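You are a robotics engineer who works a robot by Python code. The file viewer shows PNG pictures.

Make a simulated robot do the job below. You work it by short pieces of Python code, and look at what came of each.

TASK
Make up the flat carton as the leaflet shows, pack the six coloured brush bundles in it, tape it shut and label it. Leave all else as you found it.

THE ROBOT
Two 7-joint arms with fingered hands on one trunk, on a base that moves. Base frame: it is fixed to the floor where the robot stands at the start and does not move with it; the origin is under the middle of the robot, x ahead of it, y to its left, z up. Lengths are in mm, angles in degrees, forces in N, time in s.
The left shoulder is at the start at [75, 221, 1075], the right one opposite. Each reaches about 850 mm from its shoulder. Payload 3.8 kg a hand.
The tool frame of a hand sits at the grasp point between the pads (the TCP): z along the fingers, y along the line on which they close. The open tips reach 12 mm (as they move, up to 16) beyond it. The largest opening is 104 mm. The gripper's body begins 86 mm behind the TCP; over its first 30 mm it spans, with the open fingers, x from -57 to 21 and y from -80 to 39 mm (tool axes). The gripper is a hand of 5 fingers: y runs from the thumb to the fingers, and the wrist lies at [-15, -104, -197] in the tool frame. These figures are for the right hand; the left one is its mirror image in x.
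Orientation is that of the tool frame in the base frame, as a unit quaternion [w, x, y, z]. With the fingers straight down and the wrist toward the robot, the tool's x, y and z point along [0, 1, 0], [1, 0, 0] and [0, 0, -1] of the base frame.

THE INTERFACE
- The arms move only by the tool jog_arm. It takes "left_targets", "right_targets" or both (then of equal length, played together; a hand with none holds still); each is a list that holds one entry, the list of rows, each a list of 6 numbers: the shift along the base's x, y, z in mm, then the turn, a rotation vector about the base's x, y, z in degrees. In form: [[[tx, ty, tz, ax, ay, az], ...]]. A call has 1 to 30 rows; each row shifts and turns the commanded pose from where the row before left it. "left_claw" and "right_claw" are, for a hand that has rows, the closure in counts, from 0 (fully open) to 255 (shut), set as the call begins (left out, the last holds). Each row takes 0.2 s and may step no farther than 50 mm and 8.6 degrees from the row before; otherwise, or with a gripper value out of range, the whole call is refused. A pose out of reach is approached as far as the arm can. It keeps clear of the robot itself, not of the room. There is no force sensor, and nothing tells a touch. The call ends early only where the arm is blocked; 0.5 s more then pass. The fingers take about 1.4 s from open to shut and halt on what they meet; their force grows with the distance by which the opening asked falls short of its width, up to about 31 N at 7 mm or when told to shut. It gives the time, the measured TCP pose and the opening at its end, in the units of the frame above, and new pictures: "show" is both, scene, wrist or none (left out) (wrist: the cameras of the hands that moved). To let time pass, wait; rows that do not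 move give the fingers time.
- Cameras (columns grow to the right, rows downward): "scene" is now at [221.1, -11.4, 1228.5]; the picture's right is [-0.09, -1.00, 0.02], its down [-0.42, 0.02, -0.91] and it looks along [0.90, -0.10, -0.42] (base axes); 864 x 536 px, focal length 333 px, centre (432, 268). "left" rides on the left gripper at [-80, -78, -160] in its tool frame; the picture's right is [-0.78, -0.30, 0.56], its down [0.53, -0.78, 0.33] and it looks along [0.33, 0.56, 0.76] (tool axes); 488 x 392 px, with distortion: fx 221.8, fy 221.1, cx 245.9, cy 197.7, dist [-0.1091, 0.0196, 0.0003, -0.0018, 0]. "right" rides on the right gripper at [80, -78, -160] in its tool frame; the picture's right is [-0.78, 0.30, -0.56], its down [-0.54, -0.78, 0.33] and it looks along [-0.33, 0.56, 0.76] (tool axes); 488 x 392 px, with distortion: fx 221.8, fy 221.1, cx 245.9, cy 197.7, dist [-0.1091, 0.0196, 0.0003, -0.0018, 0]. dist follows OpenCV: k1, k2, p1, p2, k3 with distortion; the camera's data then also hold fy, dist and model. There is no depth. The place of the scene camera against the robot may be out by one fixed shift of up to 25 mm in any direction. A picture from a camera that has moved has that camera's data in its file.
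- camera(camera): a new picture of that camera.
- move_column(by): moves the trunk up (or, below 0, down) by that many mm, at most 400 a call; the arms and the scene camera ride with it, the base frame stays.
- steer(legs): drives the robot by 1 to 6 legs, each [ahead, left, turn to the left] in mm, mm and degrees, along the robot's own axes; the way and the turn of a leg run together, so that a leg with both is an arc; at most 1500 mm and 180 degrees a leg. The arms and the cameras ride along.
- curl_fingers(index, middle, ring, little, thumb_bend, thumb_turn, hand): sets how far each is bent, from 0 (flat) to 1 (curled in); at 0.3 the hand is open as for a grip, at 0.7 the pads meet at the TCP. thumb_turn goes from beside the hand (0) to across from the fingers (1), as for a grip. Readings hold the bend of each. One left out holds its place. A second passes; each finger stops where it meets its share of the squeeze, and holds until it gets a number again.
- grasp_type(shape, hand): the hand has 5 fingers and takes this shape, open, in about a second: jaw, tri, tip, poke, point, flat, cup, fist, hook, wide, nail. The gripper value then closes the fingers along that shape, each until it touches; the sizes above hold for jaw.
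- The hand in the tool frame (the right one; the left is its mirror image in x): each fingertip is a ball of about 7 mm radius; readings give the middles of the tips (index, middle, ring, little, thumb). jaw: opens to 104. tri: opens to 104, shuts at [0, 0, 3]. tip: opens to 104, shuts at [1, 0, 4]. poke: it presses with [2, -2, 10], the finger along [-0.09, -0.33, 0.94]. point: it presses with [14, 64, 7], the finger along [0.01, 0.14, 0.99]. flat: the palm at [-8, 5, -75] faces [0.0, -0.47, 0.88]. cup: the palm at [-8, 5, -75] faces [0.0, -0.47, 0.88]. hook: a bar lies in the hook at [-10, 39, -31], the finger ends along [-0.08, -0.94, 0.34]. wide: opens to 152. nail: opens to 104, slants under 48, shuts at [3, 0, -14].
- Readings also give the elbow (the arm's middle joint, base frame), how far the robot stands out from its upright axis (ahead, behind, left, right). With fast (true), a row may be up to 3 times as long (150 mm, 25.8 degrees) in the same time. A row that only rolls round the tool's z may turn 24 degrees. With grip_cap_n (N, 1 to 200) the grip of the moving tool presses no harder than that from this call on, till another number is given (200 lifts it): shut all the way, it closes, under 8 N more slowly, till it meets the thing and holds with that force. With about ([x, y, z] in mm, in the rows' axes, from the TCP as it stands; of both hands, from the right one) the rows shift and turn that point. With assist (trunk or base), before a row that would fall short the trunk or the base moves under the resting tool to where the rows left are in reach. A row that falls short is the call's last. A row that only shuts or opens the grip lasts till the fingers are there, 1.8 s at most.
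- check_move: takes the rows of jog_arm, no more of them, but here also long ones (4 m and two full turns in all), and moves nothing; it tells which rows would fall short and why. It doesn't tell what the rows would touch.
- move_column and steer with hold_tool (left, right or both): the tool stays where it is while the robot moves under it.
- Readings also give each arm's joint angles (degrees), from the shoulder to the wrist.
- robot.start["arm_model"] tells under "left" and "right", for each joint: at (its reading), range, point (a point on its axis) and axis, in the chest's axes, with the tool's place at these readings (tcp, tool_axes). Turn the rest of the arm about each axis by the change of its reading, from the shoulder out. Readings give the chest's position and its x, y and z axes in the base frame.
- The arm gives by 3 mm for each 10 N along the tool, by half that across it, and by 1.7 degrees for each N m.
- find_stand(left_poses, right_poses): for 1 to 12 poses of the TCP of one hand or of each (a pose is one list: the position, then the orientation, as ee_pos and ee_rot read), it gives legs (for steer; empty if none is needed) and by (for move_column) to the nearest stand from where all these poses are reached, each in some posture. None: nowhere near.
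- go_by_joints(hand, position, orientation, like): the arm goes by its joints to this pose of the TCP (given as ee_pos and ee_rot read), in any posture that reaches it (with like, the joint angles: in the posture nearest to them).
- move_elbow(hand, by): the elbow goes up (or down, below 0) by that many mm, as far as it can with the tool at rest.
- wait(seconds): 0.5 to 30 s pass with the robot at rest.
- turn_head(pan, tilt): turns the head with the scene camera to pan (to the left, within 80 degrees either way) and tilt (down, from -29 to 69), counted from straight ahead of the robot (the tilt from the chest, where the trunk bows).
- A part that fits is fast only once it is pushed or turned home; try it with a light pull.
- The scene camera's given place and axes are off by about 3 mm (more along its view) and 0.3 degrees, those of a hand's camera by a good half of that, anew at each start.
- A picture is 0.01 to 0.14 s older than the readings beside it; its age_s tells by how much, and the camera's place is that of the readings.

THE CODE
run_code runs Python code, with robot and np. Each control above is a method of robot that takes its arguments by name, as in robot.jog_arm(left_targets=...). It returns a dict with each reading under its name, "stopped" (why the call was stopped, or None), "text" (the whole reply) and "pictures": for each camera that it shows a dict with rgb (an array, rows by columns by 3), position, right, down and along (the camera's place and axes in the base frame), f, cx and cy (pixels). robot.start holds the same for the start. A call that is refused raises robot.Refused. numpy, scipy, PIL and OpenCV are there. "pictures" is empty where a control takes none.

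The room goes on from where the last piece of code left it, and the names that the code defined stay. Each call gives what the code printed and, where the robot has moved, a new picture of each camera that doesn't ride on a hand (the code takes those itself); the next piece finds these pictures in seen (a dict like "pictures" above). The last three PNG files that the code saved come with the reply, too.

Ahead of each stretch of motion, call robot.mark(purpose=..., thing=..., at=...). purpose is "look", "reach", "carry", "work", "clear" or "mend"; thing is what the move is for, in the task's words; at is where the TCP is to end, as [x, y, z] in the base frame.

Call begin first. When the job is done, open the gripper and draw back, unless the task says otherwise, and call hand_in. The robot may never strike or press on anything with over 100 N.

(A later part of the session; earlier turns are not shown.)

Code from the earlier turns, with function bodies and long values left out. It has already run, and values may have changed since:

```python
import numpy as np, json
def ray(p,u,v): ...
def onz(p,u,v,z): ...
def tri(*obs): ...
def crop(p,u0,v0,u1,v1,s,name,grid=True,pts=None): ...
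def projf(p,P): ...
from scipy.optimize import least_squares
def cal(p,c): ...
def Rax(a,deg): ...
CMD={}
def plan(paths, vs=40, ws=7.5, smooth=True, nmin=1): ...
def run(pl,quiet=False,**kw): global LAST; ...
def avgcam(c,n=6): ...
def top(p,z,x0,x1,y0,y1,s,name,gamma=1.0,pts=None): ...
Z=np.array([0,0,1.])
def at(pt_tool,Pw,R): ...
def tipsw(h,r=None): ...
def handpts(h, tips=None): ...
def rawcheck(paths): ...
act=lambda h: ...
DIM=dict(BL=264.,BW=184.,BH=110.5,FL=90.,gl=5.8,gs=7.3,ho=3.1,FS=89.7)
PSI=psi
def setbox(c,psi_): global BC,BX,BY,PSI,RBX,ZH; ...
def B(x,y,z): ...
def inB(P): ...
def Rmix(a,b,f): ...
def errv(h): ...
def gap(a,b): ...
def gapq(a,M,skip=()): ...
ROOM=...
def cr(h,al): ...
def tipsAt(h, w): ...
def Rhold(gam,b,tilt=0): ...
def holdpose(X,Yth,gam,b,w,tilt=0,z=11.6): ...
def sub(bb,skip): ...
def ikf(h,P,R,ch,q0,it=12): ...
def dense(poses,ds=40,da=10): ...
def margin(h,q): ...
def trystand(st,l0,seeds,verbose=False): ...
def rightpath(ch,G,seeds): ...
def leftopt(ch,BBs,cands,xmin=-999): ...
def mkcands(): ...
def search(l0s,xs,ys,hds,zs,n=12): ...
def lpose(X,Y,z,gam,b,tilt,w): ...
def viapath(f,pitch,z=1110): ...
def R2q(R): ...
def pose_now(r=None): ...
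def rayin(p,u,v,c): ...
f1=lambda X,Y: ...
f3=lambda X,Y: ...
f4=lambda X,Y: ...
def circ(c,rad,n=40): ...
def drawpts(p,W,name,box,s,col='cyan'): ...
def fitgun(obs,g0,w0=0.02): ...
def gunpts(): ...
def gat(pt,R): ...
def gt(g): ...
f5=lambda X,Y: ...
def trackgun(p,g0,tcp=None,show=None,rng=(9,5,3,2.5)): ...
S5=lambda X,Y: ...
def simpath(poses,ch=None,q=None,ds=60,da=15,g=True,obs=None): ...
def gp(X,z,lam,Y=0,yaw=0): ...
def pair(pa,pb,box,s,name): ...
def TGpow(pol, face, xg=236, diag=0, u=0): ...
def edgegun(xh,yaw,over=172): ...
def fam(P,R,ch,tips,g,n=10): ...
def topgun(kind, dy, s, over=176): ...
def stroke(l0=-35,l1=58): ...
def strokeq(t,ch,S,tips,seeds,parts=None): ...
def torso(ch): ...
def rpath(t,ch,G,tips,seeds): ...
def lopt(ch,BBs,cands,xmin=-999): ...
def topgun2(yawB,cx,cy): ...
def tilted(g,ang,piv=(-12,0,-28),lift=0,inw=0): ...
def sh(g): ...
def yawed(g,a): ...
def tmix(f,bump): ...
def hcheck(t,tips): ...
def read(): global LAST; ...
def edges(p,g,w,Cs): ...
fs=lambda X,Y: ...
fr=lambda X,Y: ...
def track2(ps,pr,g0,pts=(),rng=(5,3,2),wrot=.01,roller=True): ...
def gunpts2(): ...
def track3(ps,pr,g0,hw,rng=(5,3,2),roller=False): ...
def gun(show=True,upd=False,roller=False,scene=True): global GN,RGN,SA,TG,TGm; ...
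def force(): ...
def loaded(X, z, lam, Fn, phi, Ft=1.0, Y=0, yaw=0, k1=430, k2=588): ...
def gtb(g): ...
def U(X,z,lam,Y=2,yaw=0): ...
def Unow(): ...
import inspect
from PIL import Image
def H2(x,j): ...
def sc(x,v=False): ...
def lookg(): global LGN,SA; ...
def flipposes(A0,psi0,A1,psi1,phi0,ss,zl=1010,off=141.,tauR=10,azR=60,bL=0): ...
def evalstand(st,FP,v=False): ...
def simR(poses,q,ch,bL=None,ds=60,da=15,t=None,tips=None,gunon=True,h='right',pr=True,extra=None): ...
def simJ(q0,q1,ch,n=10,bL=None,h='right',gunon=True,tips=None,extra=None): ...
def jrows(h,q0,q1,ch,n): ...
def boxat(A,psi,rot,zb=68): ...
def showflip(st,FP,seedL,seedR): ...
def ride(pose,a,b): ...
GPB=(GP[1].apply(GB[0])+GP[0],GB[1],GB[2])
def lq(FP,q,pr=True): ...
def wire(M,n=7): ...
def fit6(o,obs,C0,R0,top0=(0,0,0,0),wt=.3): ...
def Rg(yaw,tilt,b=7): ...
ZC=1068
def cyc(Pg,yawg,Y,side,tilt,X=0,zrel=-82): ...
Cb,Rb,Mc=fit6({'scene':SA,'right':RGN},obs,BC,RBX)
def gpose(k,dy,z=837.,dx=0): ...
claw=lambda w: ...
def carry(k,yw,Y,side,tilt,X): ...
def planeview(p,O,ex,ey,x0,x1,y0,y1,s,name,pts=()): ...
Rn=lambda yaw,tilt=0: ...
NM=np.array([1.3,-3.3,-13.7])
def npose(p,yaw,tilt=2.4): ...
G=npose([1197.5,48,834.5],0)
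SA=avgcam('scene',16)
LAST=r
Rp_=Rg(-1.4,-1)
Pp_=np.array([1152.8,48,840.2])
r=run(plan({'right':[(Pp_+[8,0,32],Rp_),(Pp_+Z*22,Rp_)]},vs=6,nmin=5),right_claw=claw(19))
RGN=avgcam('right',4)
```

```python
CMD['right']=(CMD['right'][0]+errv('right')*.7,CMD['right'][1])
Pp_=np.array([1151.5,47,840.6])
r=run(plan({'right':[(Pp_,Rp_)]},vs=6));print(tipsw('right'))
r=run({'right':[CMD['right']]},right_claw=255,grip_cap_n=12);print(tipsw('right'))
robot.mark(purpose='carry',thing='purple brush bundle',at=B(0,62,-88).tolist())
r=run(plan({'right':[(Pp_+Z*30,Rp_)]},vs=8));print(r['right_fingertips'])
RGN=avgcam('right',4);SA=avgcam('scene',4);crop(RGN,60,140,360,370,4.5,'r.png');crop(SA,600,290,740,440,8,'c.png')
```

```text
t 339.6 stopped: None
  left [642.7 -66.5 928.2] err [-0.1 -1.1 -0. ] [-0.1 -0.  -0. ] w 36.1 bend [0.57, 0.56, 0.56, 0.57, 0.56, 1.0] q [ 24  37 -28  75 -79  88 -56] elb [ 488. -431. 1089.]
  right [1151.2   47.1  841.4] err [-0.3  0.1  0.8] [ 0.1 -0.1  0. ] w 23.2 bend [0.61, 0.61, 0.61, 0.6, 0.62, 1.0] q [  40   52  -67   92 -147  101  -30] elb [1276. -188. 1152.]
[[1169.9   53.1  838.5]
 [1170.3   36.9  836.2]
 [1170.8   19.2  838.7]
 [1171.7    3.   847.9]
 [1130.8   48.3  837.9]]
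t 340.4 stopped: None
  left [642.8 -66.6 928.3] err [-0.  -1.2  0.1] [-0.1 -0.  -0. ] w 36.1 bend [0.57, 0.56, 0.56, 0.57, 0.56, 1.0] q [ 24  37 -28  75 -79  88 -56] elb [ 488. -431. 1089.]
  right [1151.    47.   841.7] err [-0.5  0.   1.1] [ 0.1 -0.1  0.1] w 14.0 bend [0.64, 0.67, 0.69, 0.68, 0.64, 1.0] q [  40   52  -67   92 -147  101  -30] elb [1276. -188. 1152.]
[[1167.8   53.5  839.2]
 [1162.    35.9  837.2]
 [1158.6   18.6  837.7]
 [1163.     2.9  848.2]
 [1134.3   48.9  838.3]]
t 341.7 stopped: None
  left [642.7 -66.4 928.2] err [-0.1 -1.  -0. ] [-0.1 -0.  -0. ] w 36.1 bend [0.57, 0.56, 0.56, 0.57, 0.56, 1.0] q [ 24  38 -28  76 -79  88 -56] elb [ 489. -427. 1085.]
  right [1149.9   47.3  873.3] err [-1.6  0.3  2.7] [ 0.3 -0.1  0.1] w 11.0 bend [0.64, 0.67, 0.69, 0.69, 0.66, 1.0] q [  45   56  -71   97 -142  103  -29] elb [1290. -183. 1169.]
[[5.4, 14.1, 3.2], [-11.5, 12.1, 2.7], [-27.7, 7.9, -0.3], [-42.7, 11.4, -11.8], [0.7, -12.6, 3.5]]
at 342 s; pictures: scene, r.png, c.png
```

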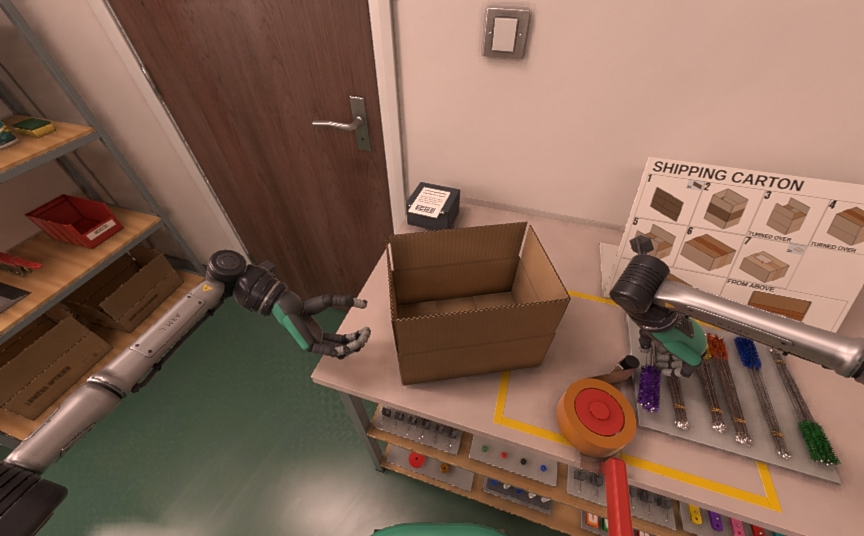

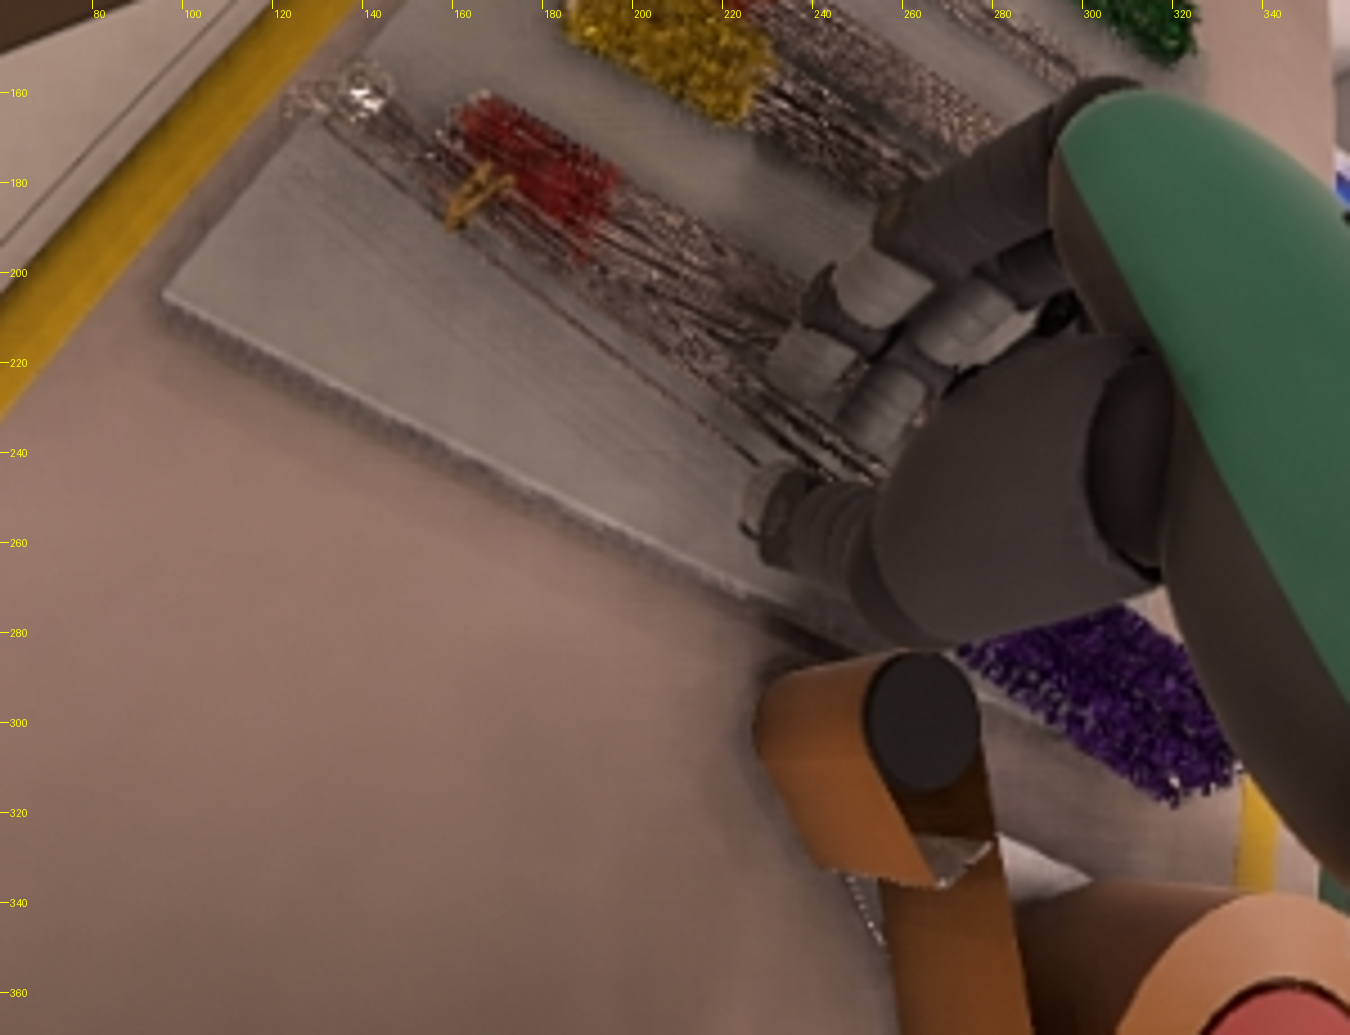

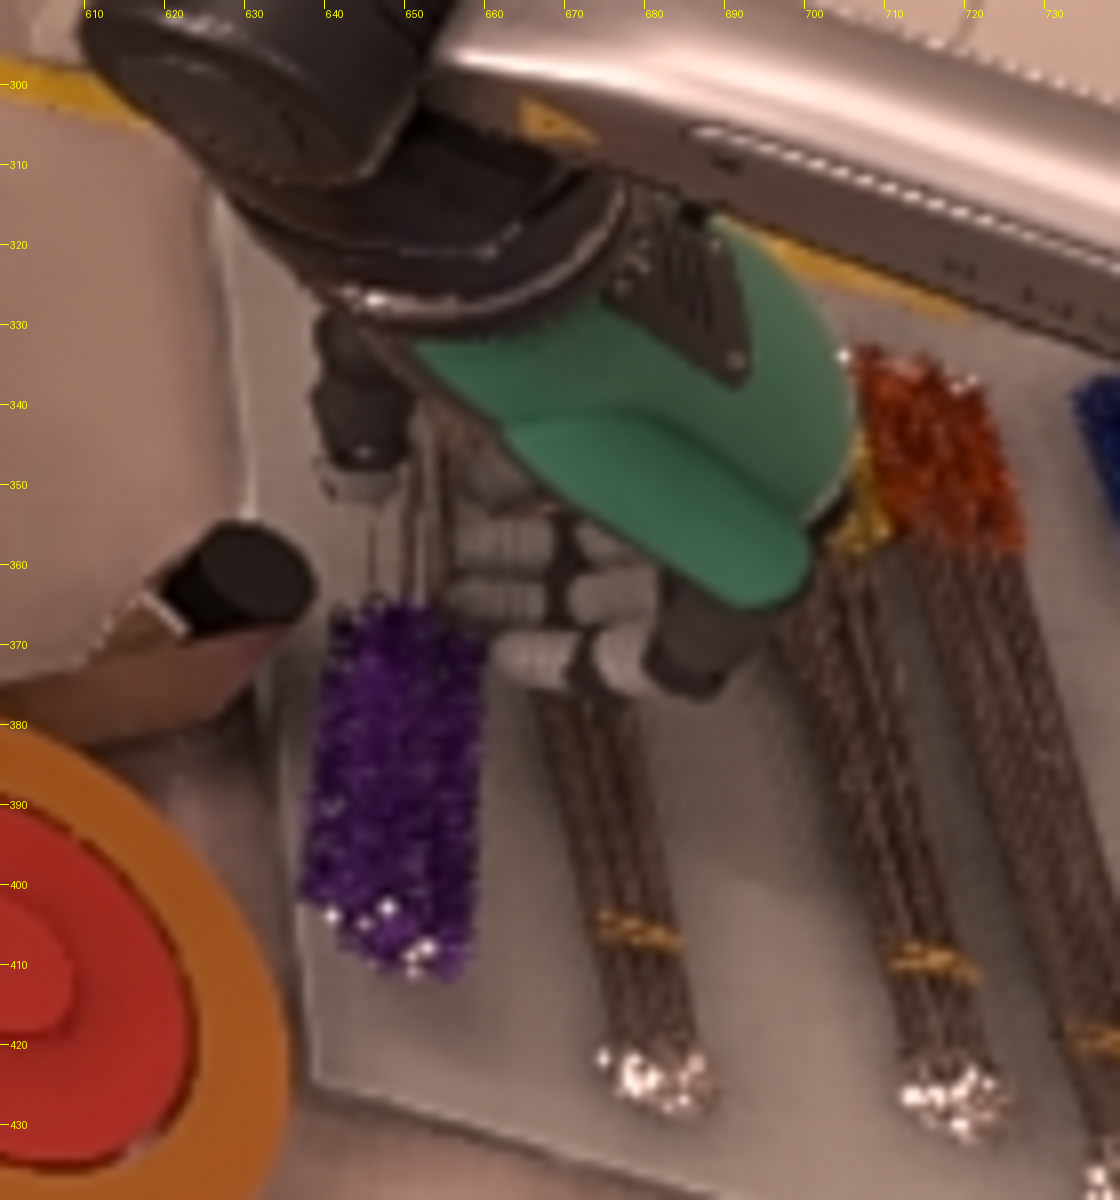

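```python
def inhand(pic,uvA,uvB,L,gz=3.5):
    # two ends seen in the hand camera; the axis passes through the grip (tool x=0, z=gz); returns the ends in the tool frame
    Pa,Ra=act('right');o,dA=ray(pic,*uvA);o,dB=ray(pic,*uvB);o=Ra.inv().apply(o-Pa);dA=Ra.inv().apply(dA);dB=Ra.inv().apply(dB)
    def f(s):
        A=o+dA*s[0];Bq=o+dB*s[1];t=A[0]/(A[0]-Bq[0]);return [np.linalg.norm(A-Bq)-L,(A+(Bq-A)*t)[2]-gz]
    s=least_squares(f,[200,250]).x;return o+dA*s[0],o+dB*s[1]
eA,eB=inhand(RGN,(137,159),(326,311),234);print(eA,eB,act('right')[1].apply([eA,eB])+act('right')[0],tri((SA,648,407),(RGN,326,311)))
def placepose(eA,eB,side,tilt,X,Y,z,b=7):
    # hand pose that lays the bundle (ends in the tool frame) along the carton with its middle at B(X,Y,z)
    R=Rg(PSI-90*side,tilt,b)
    d=R.apply(eA-eB);d=d if d@BX>0 else -d;R=Rax(Z,-np.degrees(np.arctan2(d@BY,d@BX)))*R
    return at((eA+eB)/2,B(X,Y,z),R)
pp=placepose(eA,eB,1,30,0,52,ZC-ZH-10);print(inB(pp[1].apply([eA,eB,[0,0,0],[80,-78,-160]])+pp[0]))
def carry2(pp):
    g,R0=CMD['right'];top_=pp[0];mix=lambda s:Rmix(R0,pp[1],s)
    b=g+(top_-g)*.08;b[2]=975;c=g+(top_-g)*.36;c[2]=ZC+4;d=top_+(g-top_)*.14;d[2]=ZC+10
    return [(np.r_[g[:2],915],mix(.02)),(b,mix(.2)),(c,mix(.6)),(d,mix(.94)),pp]
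def bclear(path,eA,eB):
    m=(999,)
    for P_,R_ in dense(path,15,5):
        W=R_.apply(eA+(eB-eA)*np.linspace(0,1,13)[:,None])+P_;bb=(W,np.full(13,15.),['b']*13);m=min(m,gapq(bb,Mc),gapq(bb,{'leaf':ROOM['leaf']}),gap(bb,GPB))
    return m
path=carry2(pp);print(bclear([CMD['right']]+path,eA,eB),bclear(path,eA,eB),rawcheck({'right':path}))
r=run(plan({'right':path},vs=34,ws=6.5))
SA=avgcam('scene',4);RGN=avgcam('right',3);crop(RGN,0,0,488,392,2.5,'r.png');crop(SA,340,130,620,400,4.5,'c.png')
```

```text
[103.3  13.6   1.6] [-128.4  -18.9    5.8] [[1165.6  149.6  885.1]
 [1128.6  -78.9  850.8]] (array([1126.3,  -64.4,  866.9]), [2.5, 2.5])
[[ 116.9   52.   132.7]
 [-116.9   52.   120.8]
 [  12.8   49.4  130. ]
 [  74.7   44.4  314.9]]
(5, 'b', 't0') (5, 'b', 't0') every row is in reach

t 345.2 stopped: None
  left [642.1 -67.  928.4] err [-0.7 -1.6  0.2] [ 0.   0.  -0.1] w 36.1 bend [0.57, 0.56, 0.56, 0.57, 0.56, 1.0] q [ 24  38 -28  76 -79  88 -56] elb [ 489. -432. 1085.]
  right [ 799.5   74.2 1062. ] err [-0.7  2.6  0.8] [ 0.4 -0.5 -0.1] w 10.9 bend [0.65, 0.67, 0.69, 0.7, 0.66, 1.0] q [ 90  15 -91  70 -91  98  41] elb [1072.  -84. 1291.]
at 345 s; pictures: scene, r.png, c.png
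```

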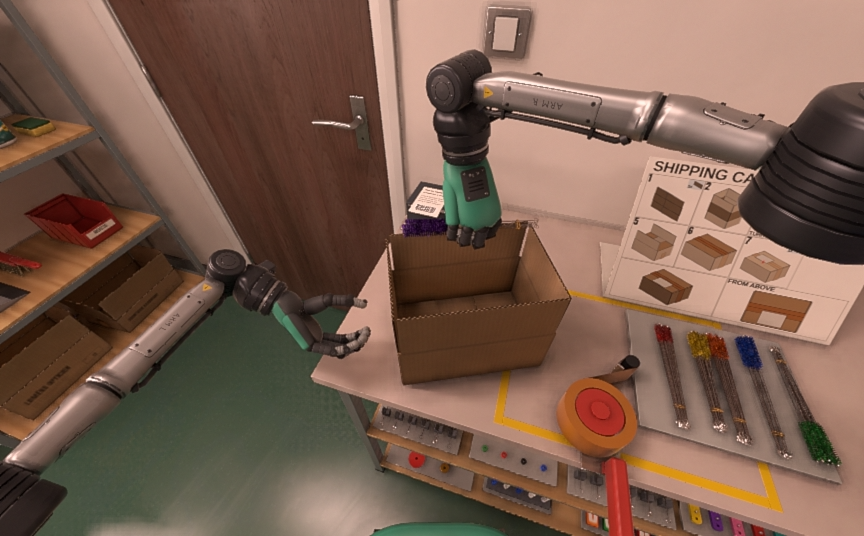

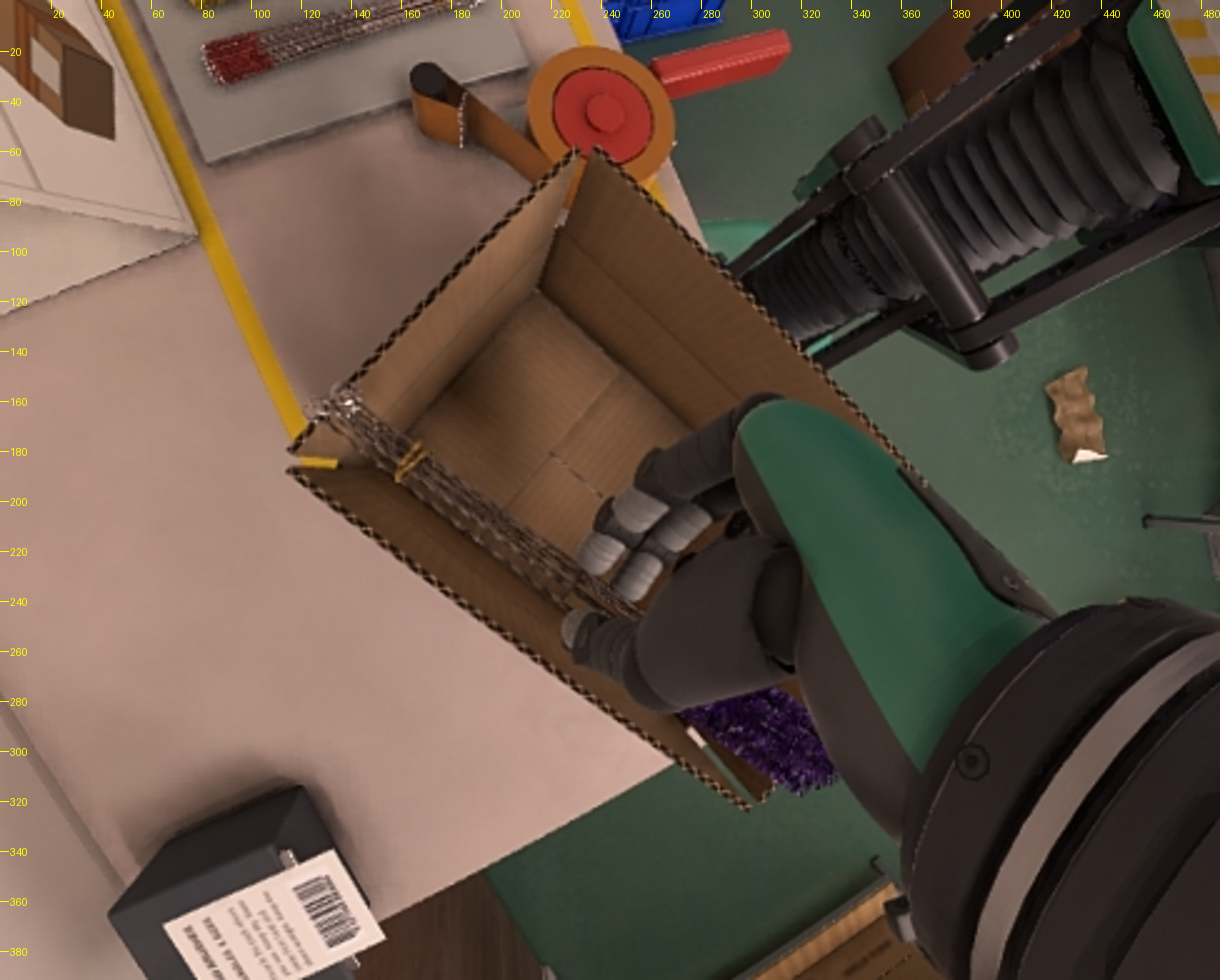

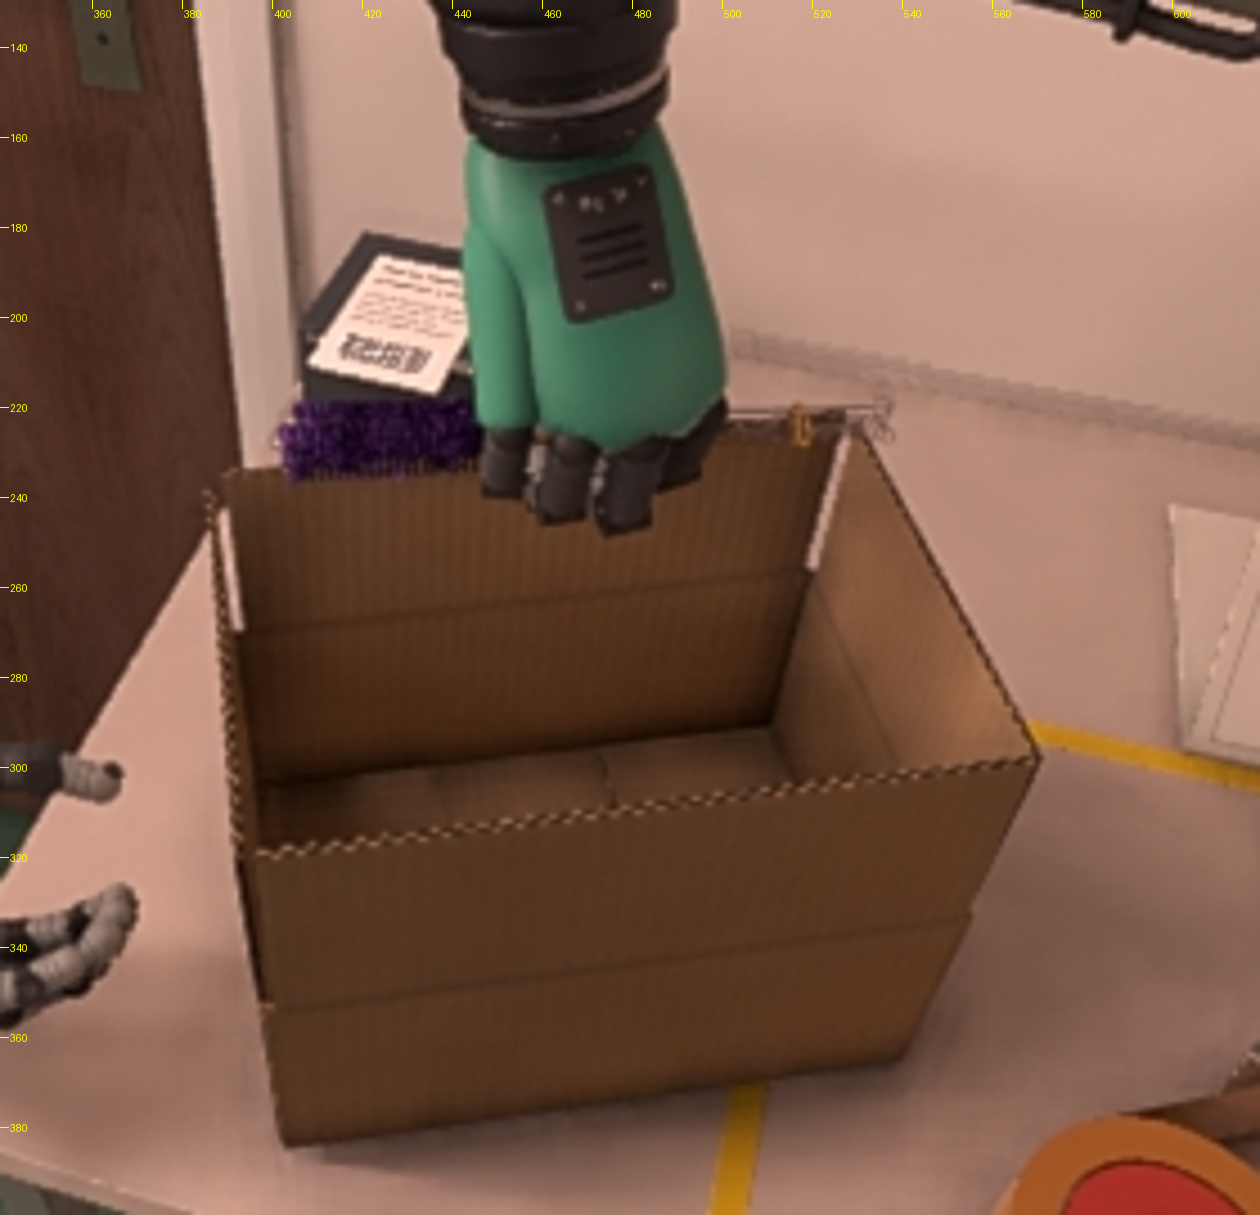

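```python
import inspect
S=avgcam('scene',4);RC=avgcam('right',4);LC=avgcam('left',2)
Image.fromarray(S['rgb']).resize((1728,1072),Image.BICUBIC).save('s.png')
crop(RC,0,0,488,392,2.5,'r.png')
crop(S,330,150,640,400,4,'s2.png')
print(DIM)
```

```text
{'BL': 264.0, 'BW': 184.0, 'BH': 110.5, 'FL': 90.0, 'gl': 5.8, 'gs': 7.3, 'ho': 3.1, 'FS': 89.7}
at 345 s; pictures: s.png, r.png, s2.png
```

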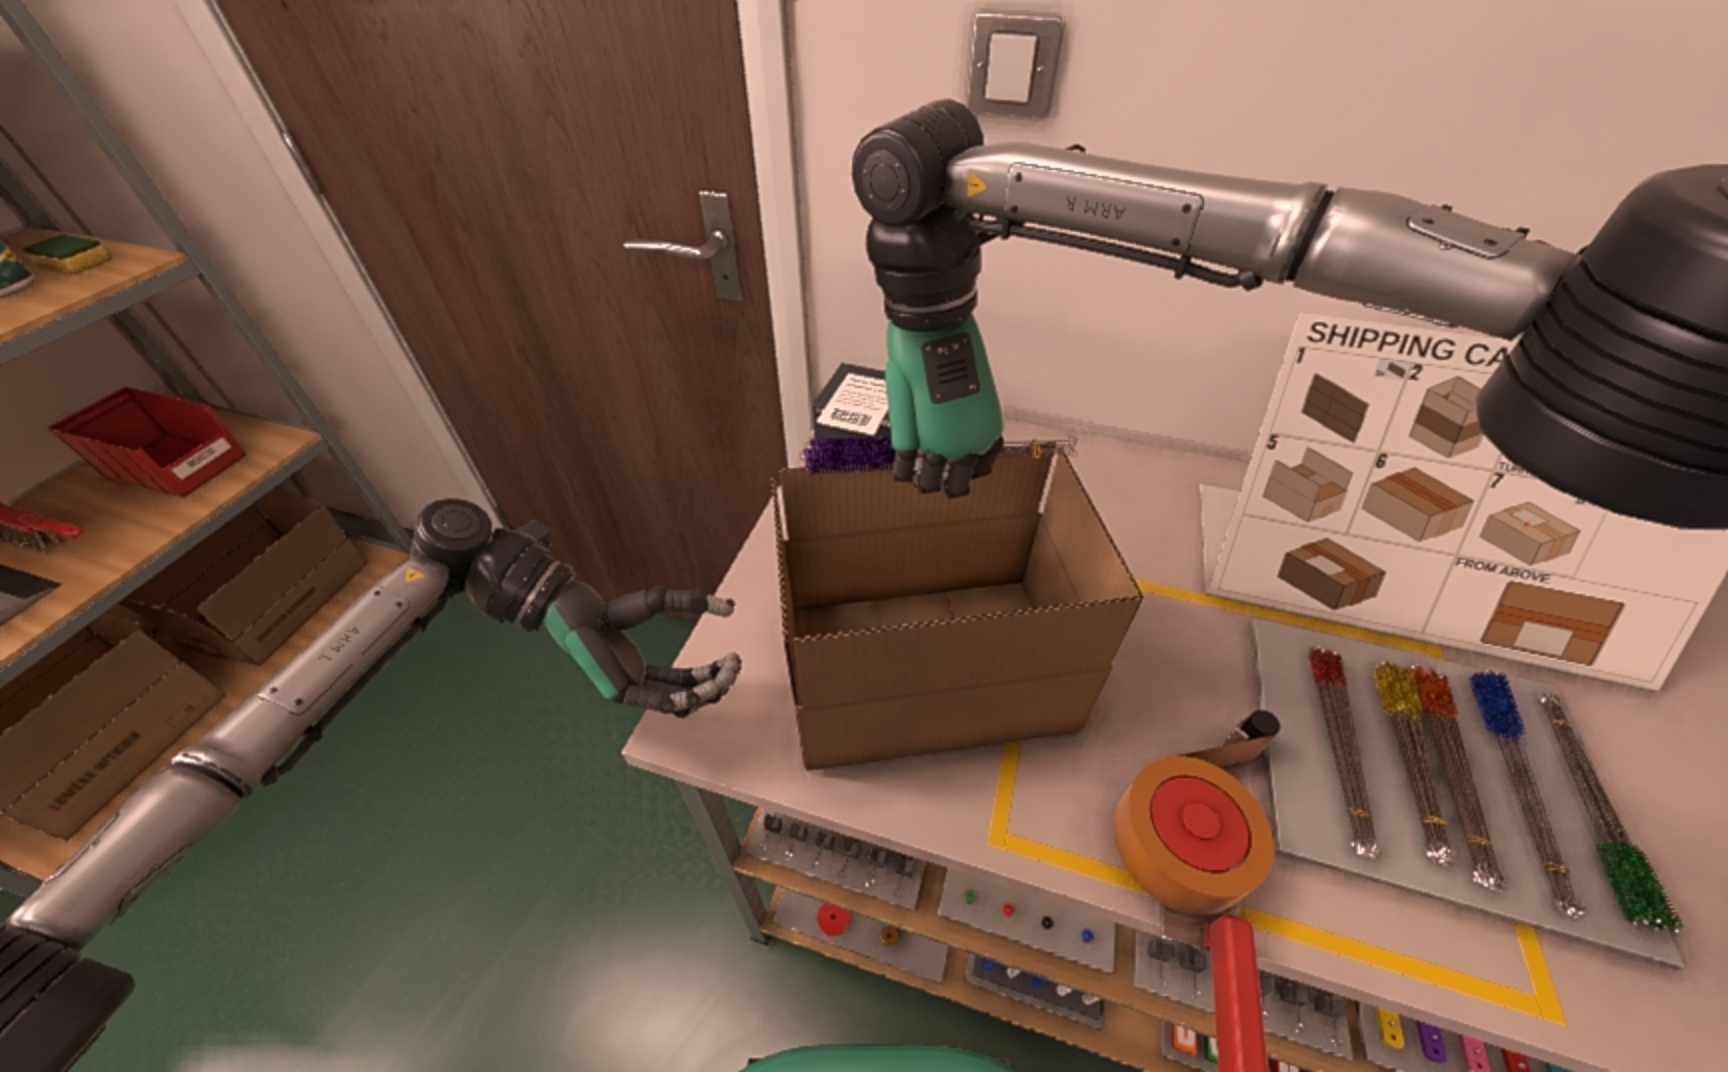

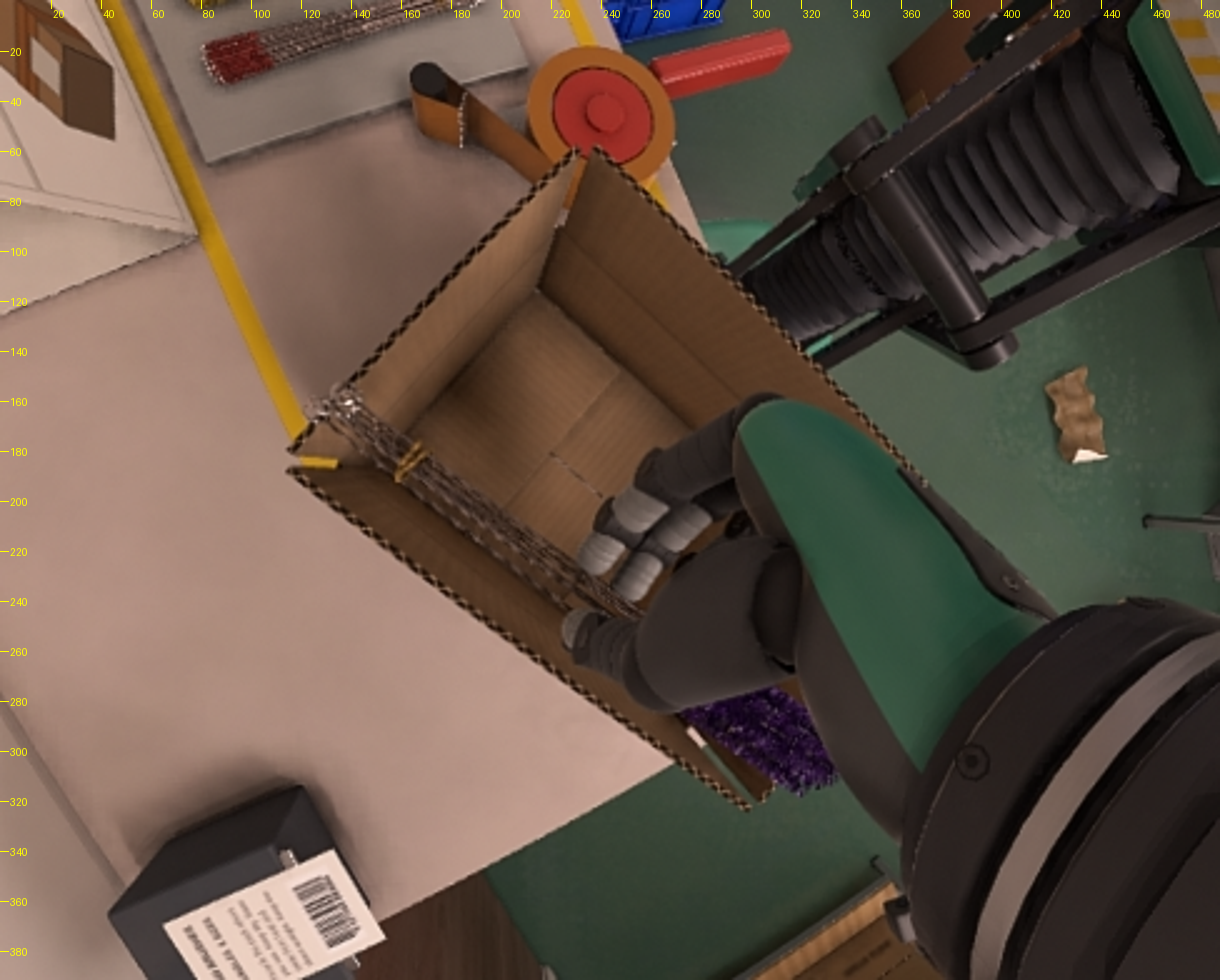

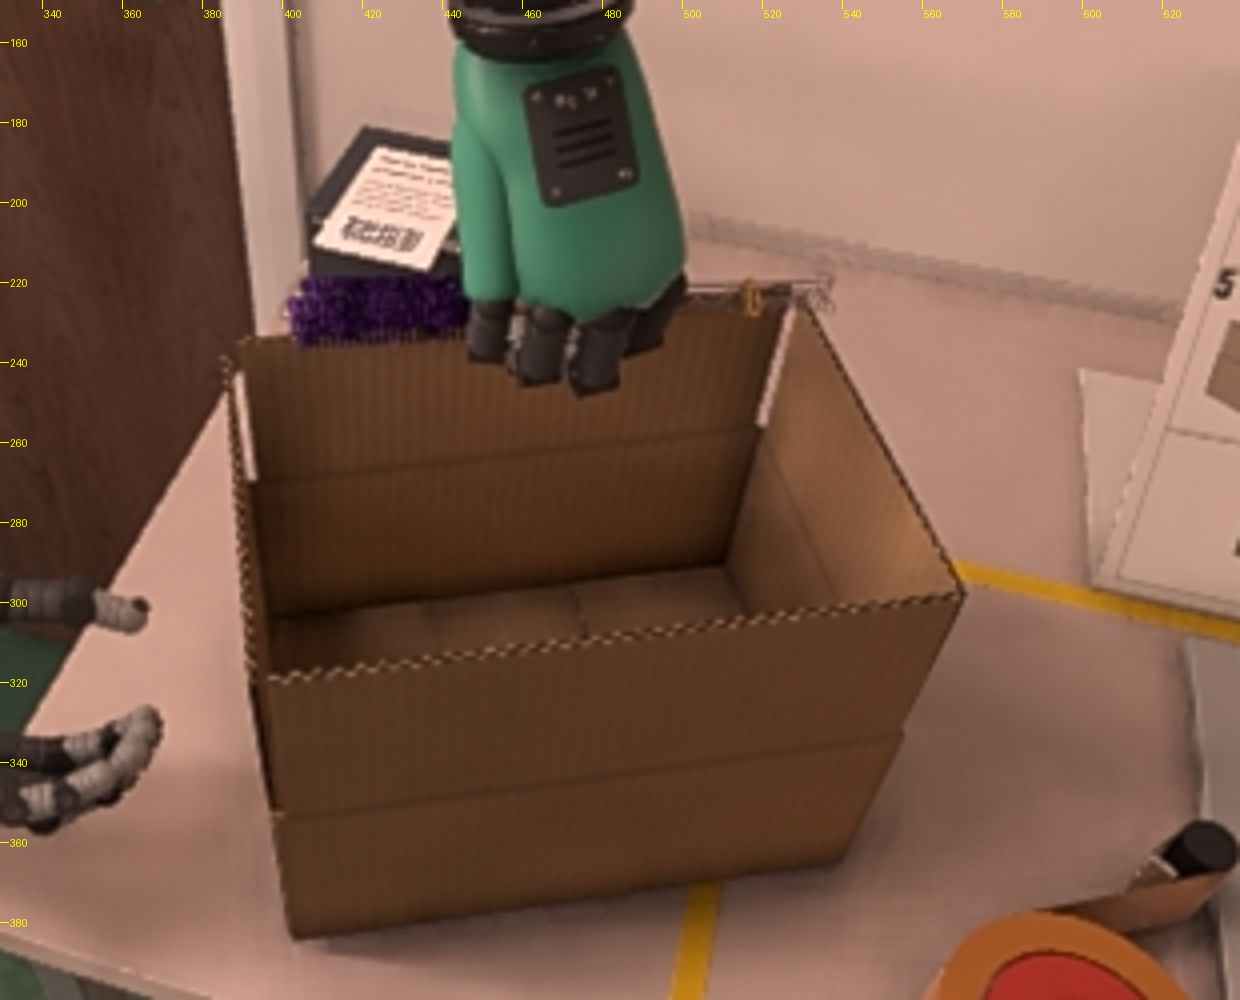

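```python
A_,ra=tri((S,537,222),(RC,131,160));B_,rb=tri((S,402,229),(RC,327,311))
print(inB(A_),ra,inB(B_),rb,np.linalg.norm(A_-B_))
band,r_=tri((S,517.5,224),(RC,164,184));print(inB(band),r_)
Pa,Ra=act('right');print(inB(Ra.apply([eA,eB])+Pa))
# flap corners
for nm,s_,r_ in [('far long R',(527.5,221),(115,187.5)),('far long L',(390,235),(299,322)),('near long R',(568,298),(238,59)),('right short near',(570,297),(231,59)),('right short far',(531,225),(115.5,180)),('left short far',(385.5,239),(304,320))]:
    X_,rr=tri((S,*s_),(RC,*r_));print(nm,inB(X_).round(1),rr)
print(inB(tipsw('right')).round(1))
print(inB(Pa))
print({k:inB(v).round().tolist() for k,v in Mc.items() if k[0]=='t'})
```

```text
[[126.5  59.5 115.2]] [0.9, 0.9] [[-105.4   53.5  133.1]] [1.4, 1.4] 232.68191898778593
[[ 91.8  57.5 116.5]] [0.0, 0.0]
[[ 117.2   54.5  134.5]
 [-116.4   54.9  120.3]]
far long R [[125.9  90.3  93.2]] [0.1, 0.1]
far long L [[-124.9   87.4   91.2]] [0.9, 0.9]
near long R [[125.6 -89.3  92.1]] [0.0, 0.0]
right short near [[131.4 -85.5  88.7]] [0.0, 0.0]
right short far [[132.   85.7  86.9]] [0.4, 0.4]
left short far [[-133.3   82.9   86.7]] [1.1, 1.1]
[[ 21.   42.5 121.6]
 [  3.9  41.8 121. ]
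 [-12.8  41.8 123.8]
 [-27.1  32.7 131.2]
 [ 11.1  64.6 134.6]]
[[ 13.2  52.1 130.8]]
{'t0': [[-127.0, -92.0, 2.0], [126.0, -92.0, 3.0], [125.0, -91.0, 93.0], [-127.0, -91.0, 92.0]], 't1': [[132.0, -84.0, 0.0], [132.0, 85.0, -1.0], [137.0, 86.0, 89.0], [137.0, -84.0, 90.0]], 't2': [[126.0, 92.0, 2.0], [-127.0, 92.0, 1.0], [-127.0, 91.0, 91.0], [125.0, 91.0, 92.0]], 't3': [[-132.0, 85.0, -2.0], [-132.0, -84.0, -1.0], [-133.0, -84.0, 88.0], [-133.0, 86.0, 87.0]]}
at 345 s; pictures: none, as the robot has not moved
```

```python
eA=Ra.inv().apply(A_-Pa);eB=Ra.inv().apply(B_-Pa);print(eA,eB)
Mw={k:v for k,v in Mc.items() if k[0] in 'wt'}
def hb(pose,tips=None):
    p_,r_,n_=handpts('right',tips);return pose[1].apply(p_)+pose[0],r_,n_
def opentips(w):
    T=np.array([[6,59,3],[-11,59,4],[-28,60,0],[-43,57,-19],[0,-60,2]],float);T0=np.array([[6,7,4],[-11,7,4],[-27,8,0],[-42,10,-12],[0,-8,3]],float);s=(w-7)/52.3
    return T0+(T-T0)*s
for b in (7,11,14):
  for tilt in (25,30):
    p1=placepose(eA,eB,1,tilt,0,61,-88,b)
    print(b,tilt,inB(p1[1].apply([eA,eB])+p1[0]).round().tolist(),'tips z',(p1[1].apply(np.array(LAST['right_fingertips']))+p1[0])[:,2].round(),gapq(hb(p1),Mw),gapq(hb(p1,opentips(18)),Mw),gapq(sub(hb(p1),['th']),Mw))
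print(LAST['right_fingertips'])
```

```text
[110.9  20.5  21.1] [-116.3  -22.2   -5.4]
7 25 [[116.0, 61.0, -96.0], [-116.0, 61.0, -80.0]] tips z [842. 841. 844. 852. 853.] (-4, 'cam', 't2') (-4, 'cam', 't2') (-4, 'cam', 't2')
7 30 [[116.0, 61.0, -98.0], [-116.0, 61.0, -78.0]] tips z [841. 840. 843. 851. 854.] (10, 'th', 'w2') (7, 'th', 'w2') (12, 'cam', 't2')
11 25 [[116.0, 61.0, -89.0], [-116.0, 61.0, -87.0]] tips z [842. 841. 842. 850. 853.] (0, 'cam', 't2') (0, 'cam', 't2') (0, 'cam', 't2')
11 30 [[116.0, 61.0, -91.0], [-116.0, 61.0, -85.0]] tips z [841. 840. 842. 848. 854.] (11, 'th', 'w2') (7, 'th', 'w2') (15, 'cam', 't2')
14 25 [[116.0, 61.0, -84.0], [-116.0, 61.0, -92.0]] tips z [843. 840. 841. 848. 853.] (3, 'cam', 't2') (3, 'cam', 't2') (3, 'cam', 't2')
14 30 [[116.0, 61.0, -86.0], [-116.0, 61.0, -90.0]] tips z [841. 839. 840. 846. 854.] (11, 'th', 'w2') (7, 'th', 'w2') (17, 'cam', 't2')
[[5.4, 14.1, 3.2], [-11.5, 12.1, 2.7], [-27.7, 7.9, -0.3], [-42.1, 9.5, -11.8], [0.0, -12.9, 3.0]]
at 345 s; pictures: none, as the robot has not moved
```

```python
pA=placepose(eA,eB,1,30,0,56,112,13);pB=placepose(eA,eB,1,30,0,58,20,13);pC=placepose(eA,eB,1,30,0,61,-70,13);pD=placepose(eA,eB,1,30,0,61,-87,13)
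pl=plan({'right':[pA,pB,pC,pD]},vs=[15,32,30,9])
print(rawcheck(pl))
robot.mark(purpose='carry',thing='purple brush bundle',at=pD[0].round().tolist())
r=run(pl)
RC=avgcam('right',3);crop(RC,0,0,488,392,2.5,'r.png')
```

```text
every row is in reach

t 347.3 stopped: None
  left [641.4 -67.8 928.8] err [-1.4 -2.4  0.6] [ 0.   0.  -0.1] w 36.1 bend [0.57, 0.56, 0.56, 0.57, 0.56, 1.0] q [ 24  38 -28  76 -79  88 -56] elb [ 489. -432. 1085.]
  right [785.3  75.1 850.9] err [-2.2  1.5 -0.1] [-0.1  0.1 -0.2] w 11.0 bend [0.65, 0.67, 0.69, 0.69, 0.66, 1.0] q [  72   -1 -102   44 -102   80   36] elb [1002. -126. 1191.]
at 347 s; pictures: scene, r.png
```

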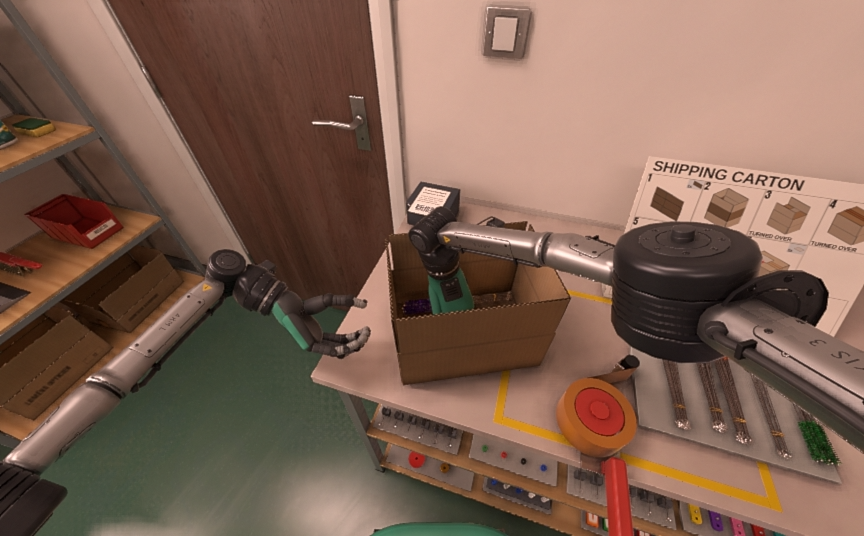

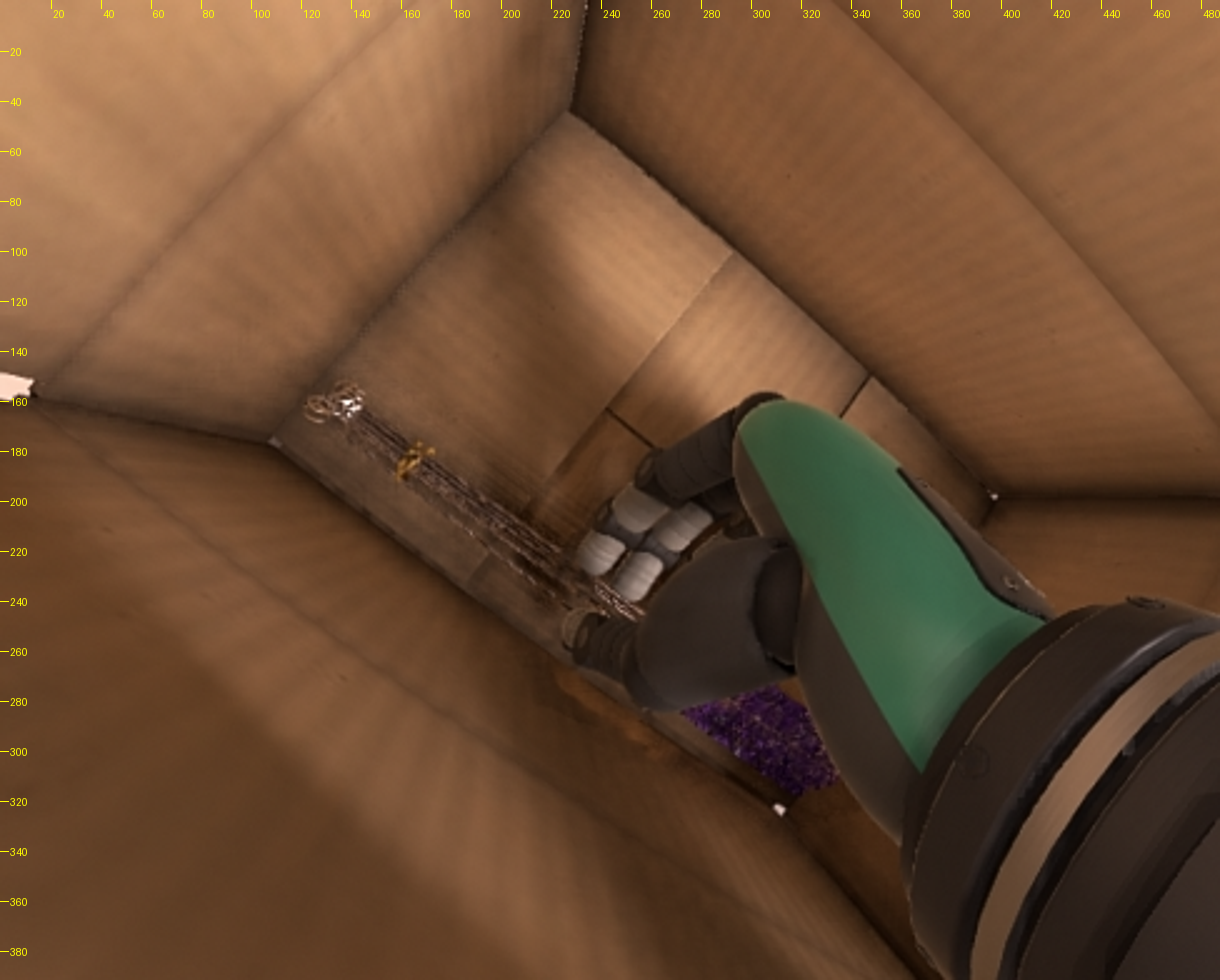

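```python
cs=[(108.5,176),(227,44),(397,198),(311,323.5)]
for z in (820,824,828,832):
    Pq=np.array([onz(RC,u,v,z) for u,v in cs]);print(z,inB(Pq)[:,:2].round().tolist(),np.linalg.norm(Pq-np.roll(Pq,1,0),axis=1).round())
print(tipsw('right')[:,2], inB(tipsw('right')).round())
Pa,Ra=act('right');print(inB(Ra.apply([eA,eB])+Pa),(Ra.apply([eA,eB])+Pa)[:,2])
```

```text
820 [[131.0, 89.0], [132.0, -91.0], [-131.0, -94.0], [-130.0, 86.0]] [261. 180. 263. 180.]
824 [[129.0, 88.0], [130.0, -89.0], [-128.0, -91.0], [-127.0, 86.0]] [256. 176. 258. 177.]
828 [[128.0, 87.0], [129.0, -86.0], [-125.0, -89.0], [-124.0, 85.0]] [252. 173. 253. 174.]
832 [[126.0, 86.0], [127.0, -84.0], [-121.0, -86.0], [-121.0, 84.0]] [247. 170. 248. 170.]
[842.2 840.3 841.9 847.5 854.8] [[  9.  49. -89.]
 [ -8.  49. -91.]
 [-24.  49. -89.]
 [-41.  40. -84.]
 [ -1.  71. -76.]]
[[ 114.9   62.9  -87. ]
 [-117.7   63.6  -87.2]] [844.3 844.1]
at 347 s; pictures: none, as the robot has not moved
```

```python
top(S,836,1120,1460,-110,200,3.5,'t.png',gamma=0.8)
top(RGN,836,1120,1460,-110,200,3.5,'t2.png',gamma=0.8)
```

```text
at 347 s; pictures: t.png, t2.png
```

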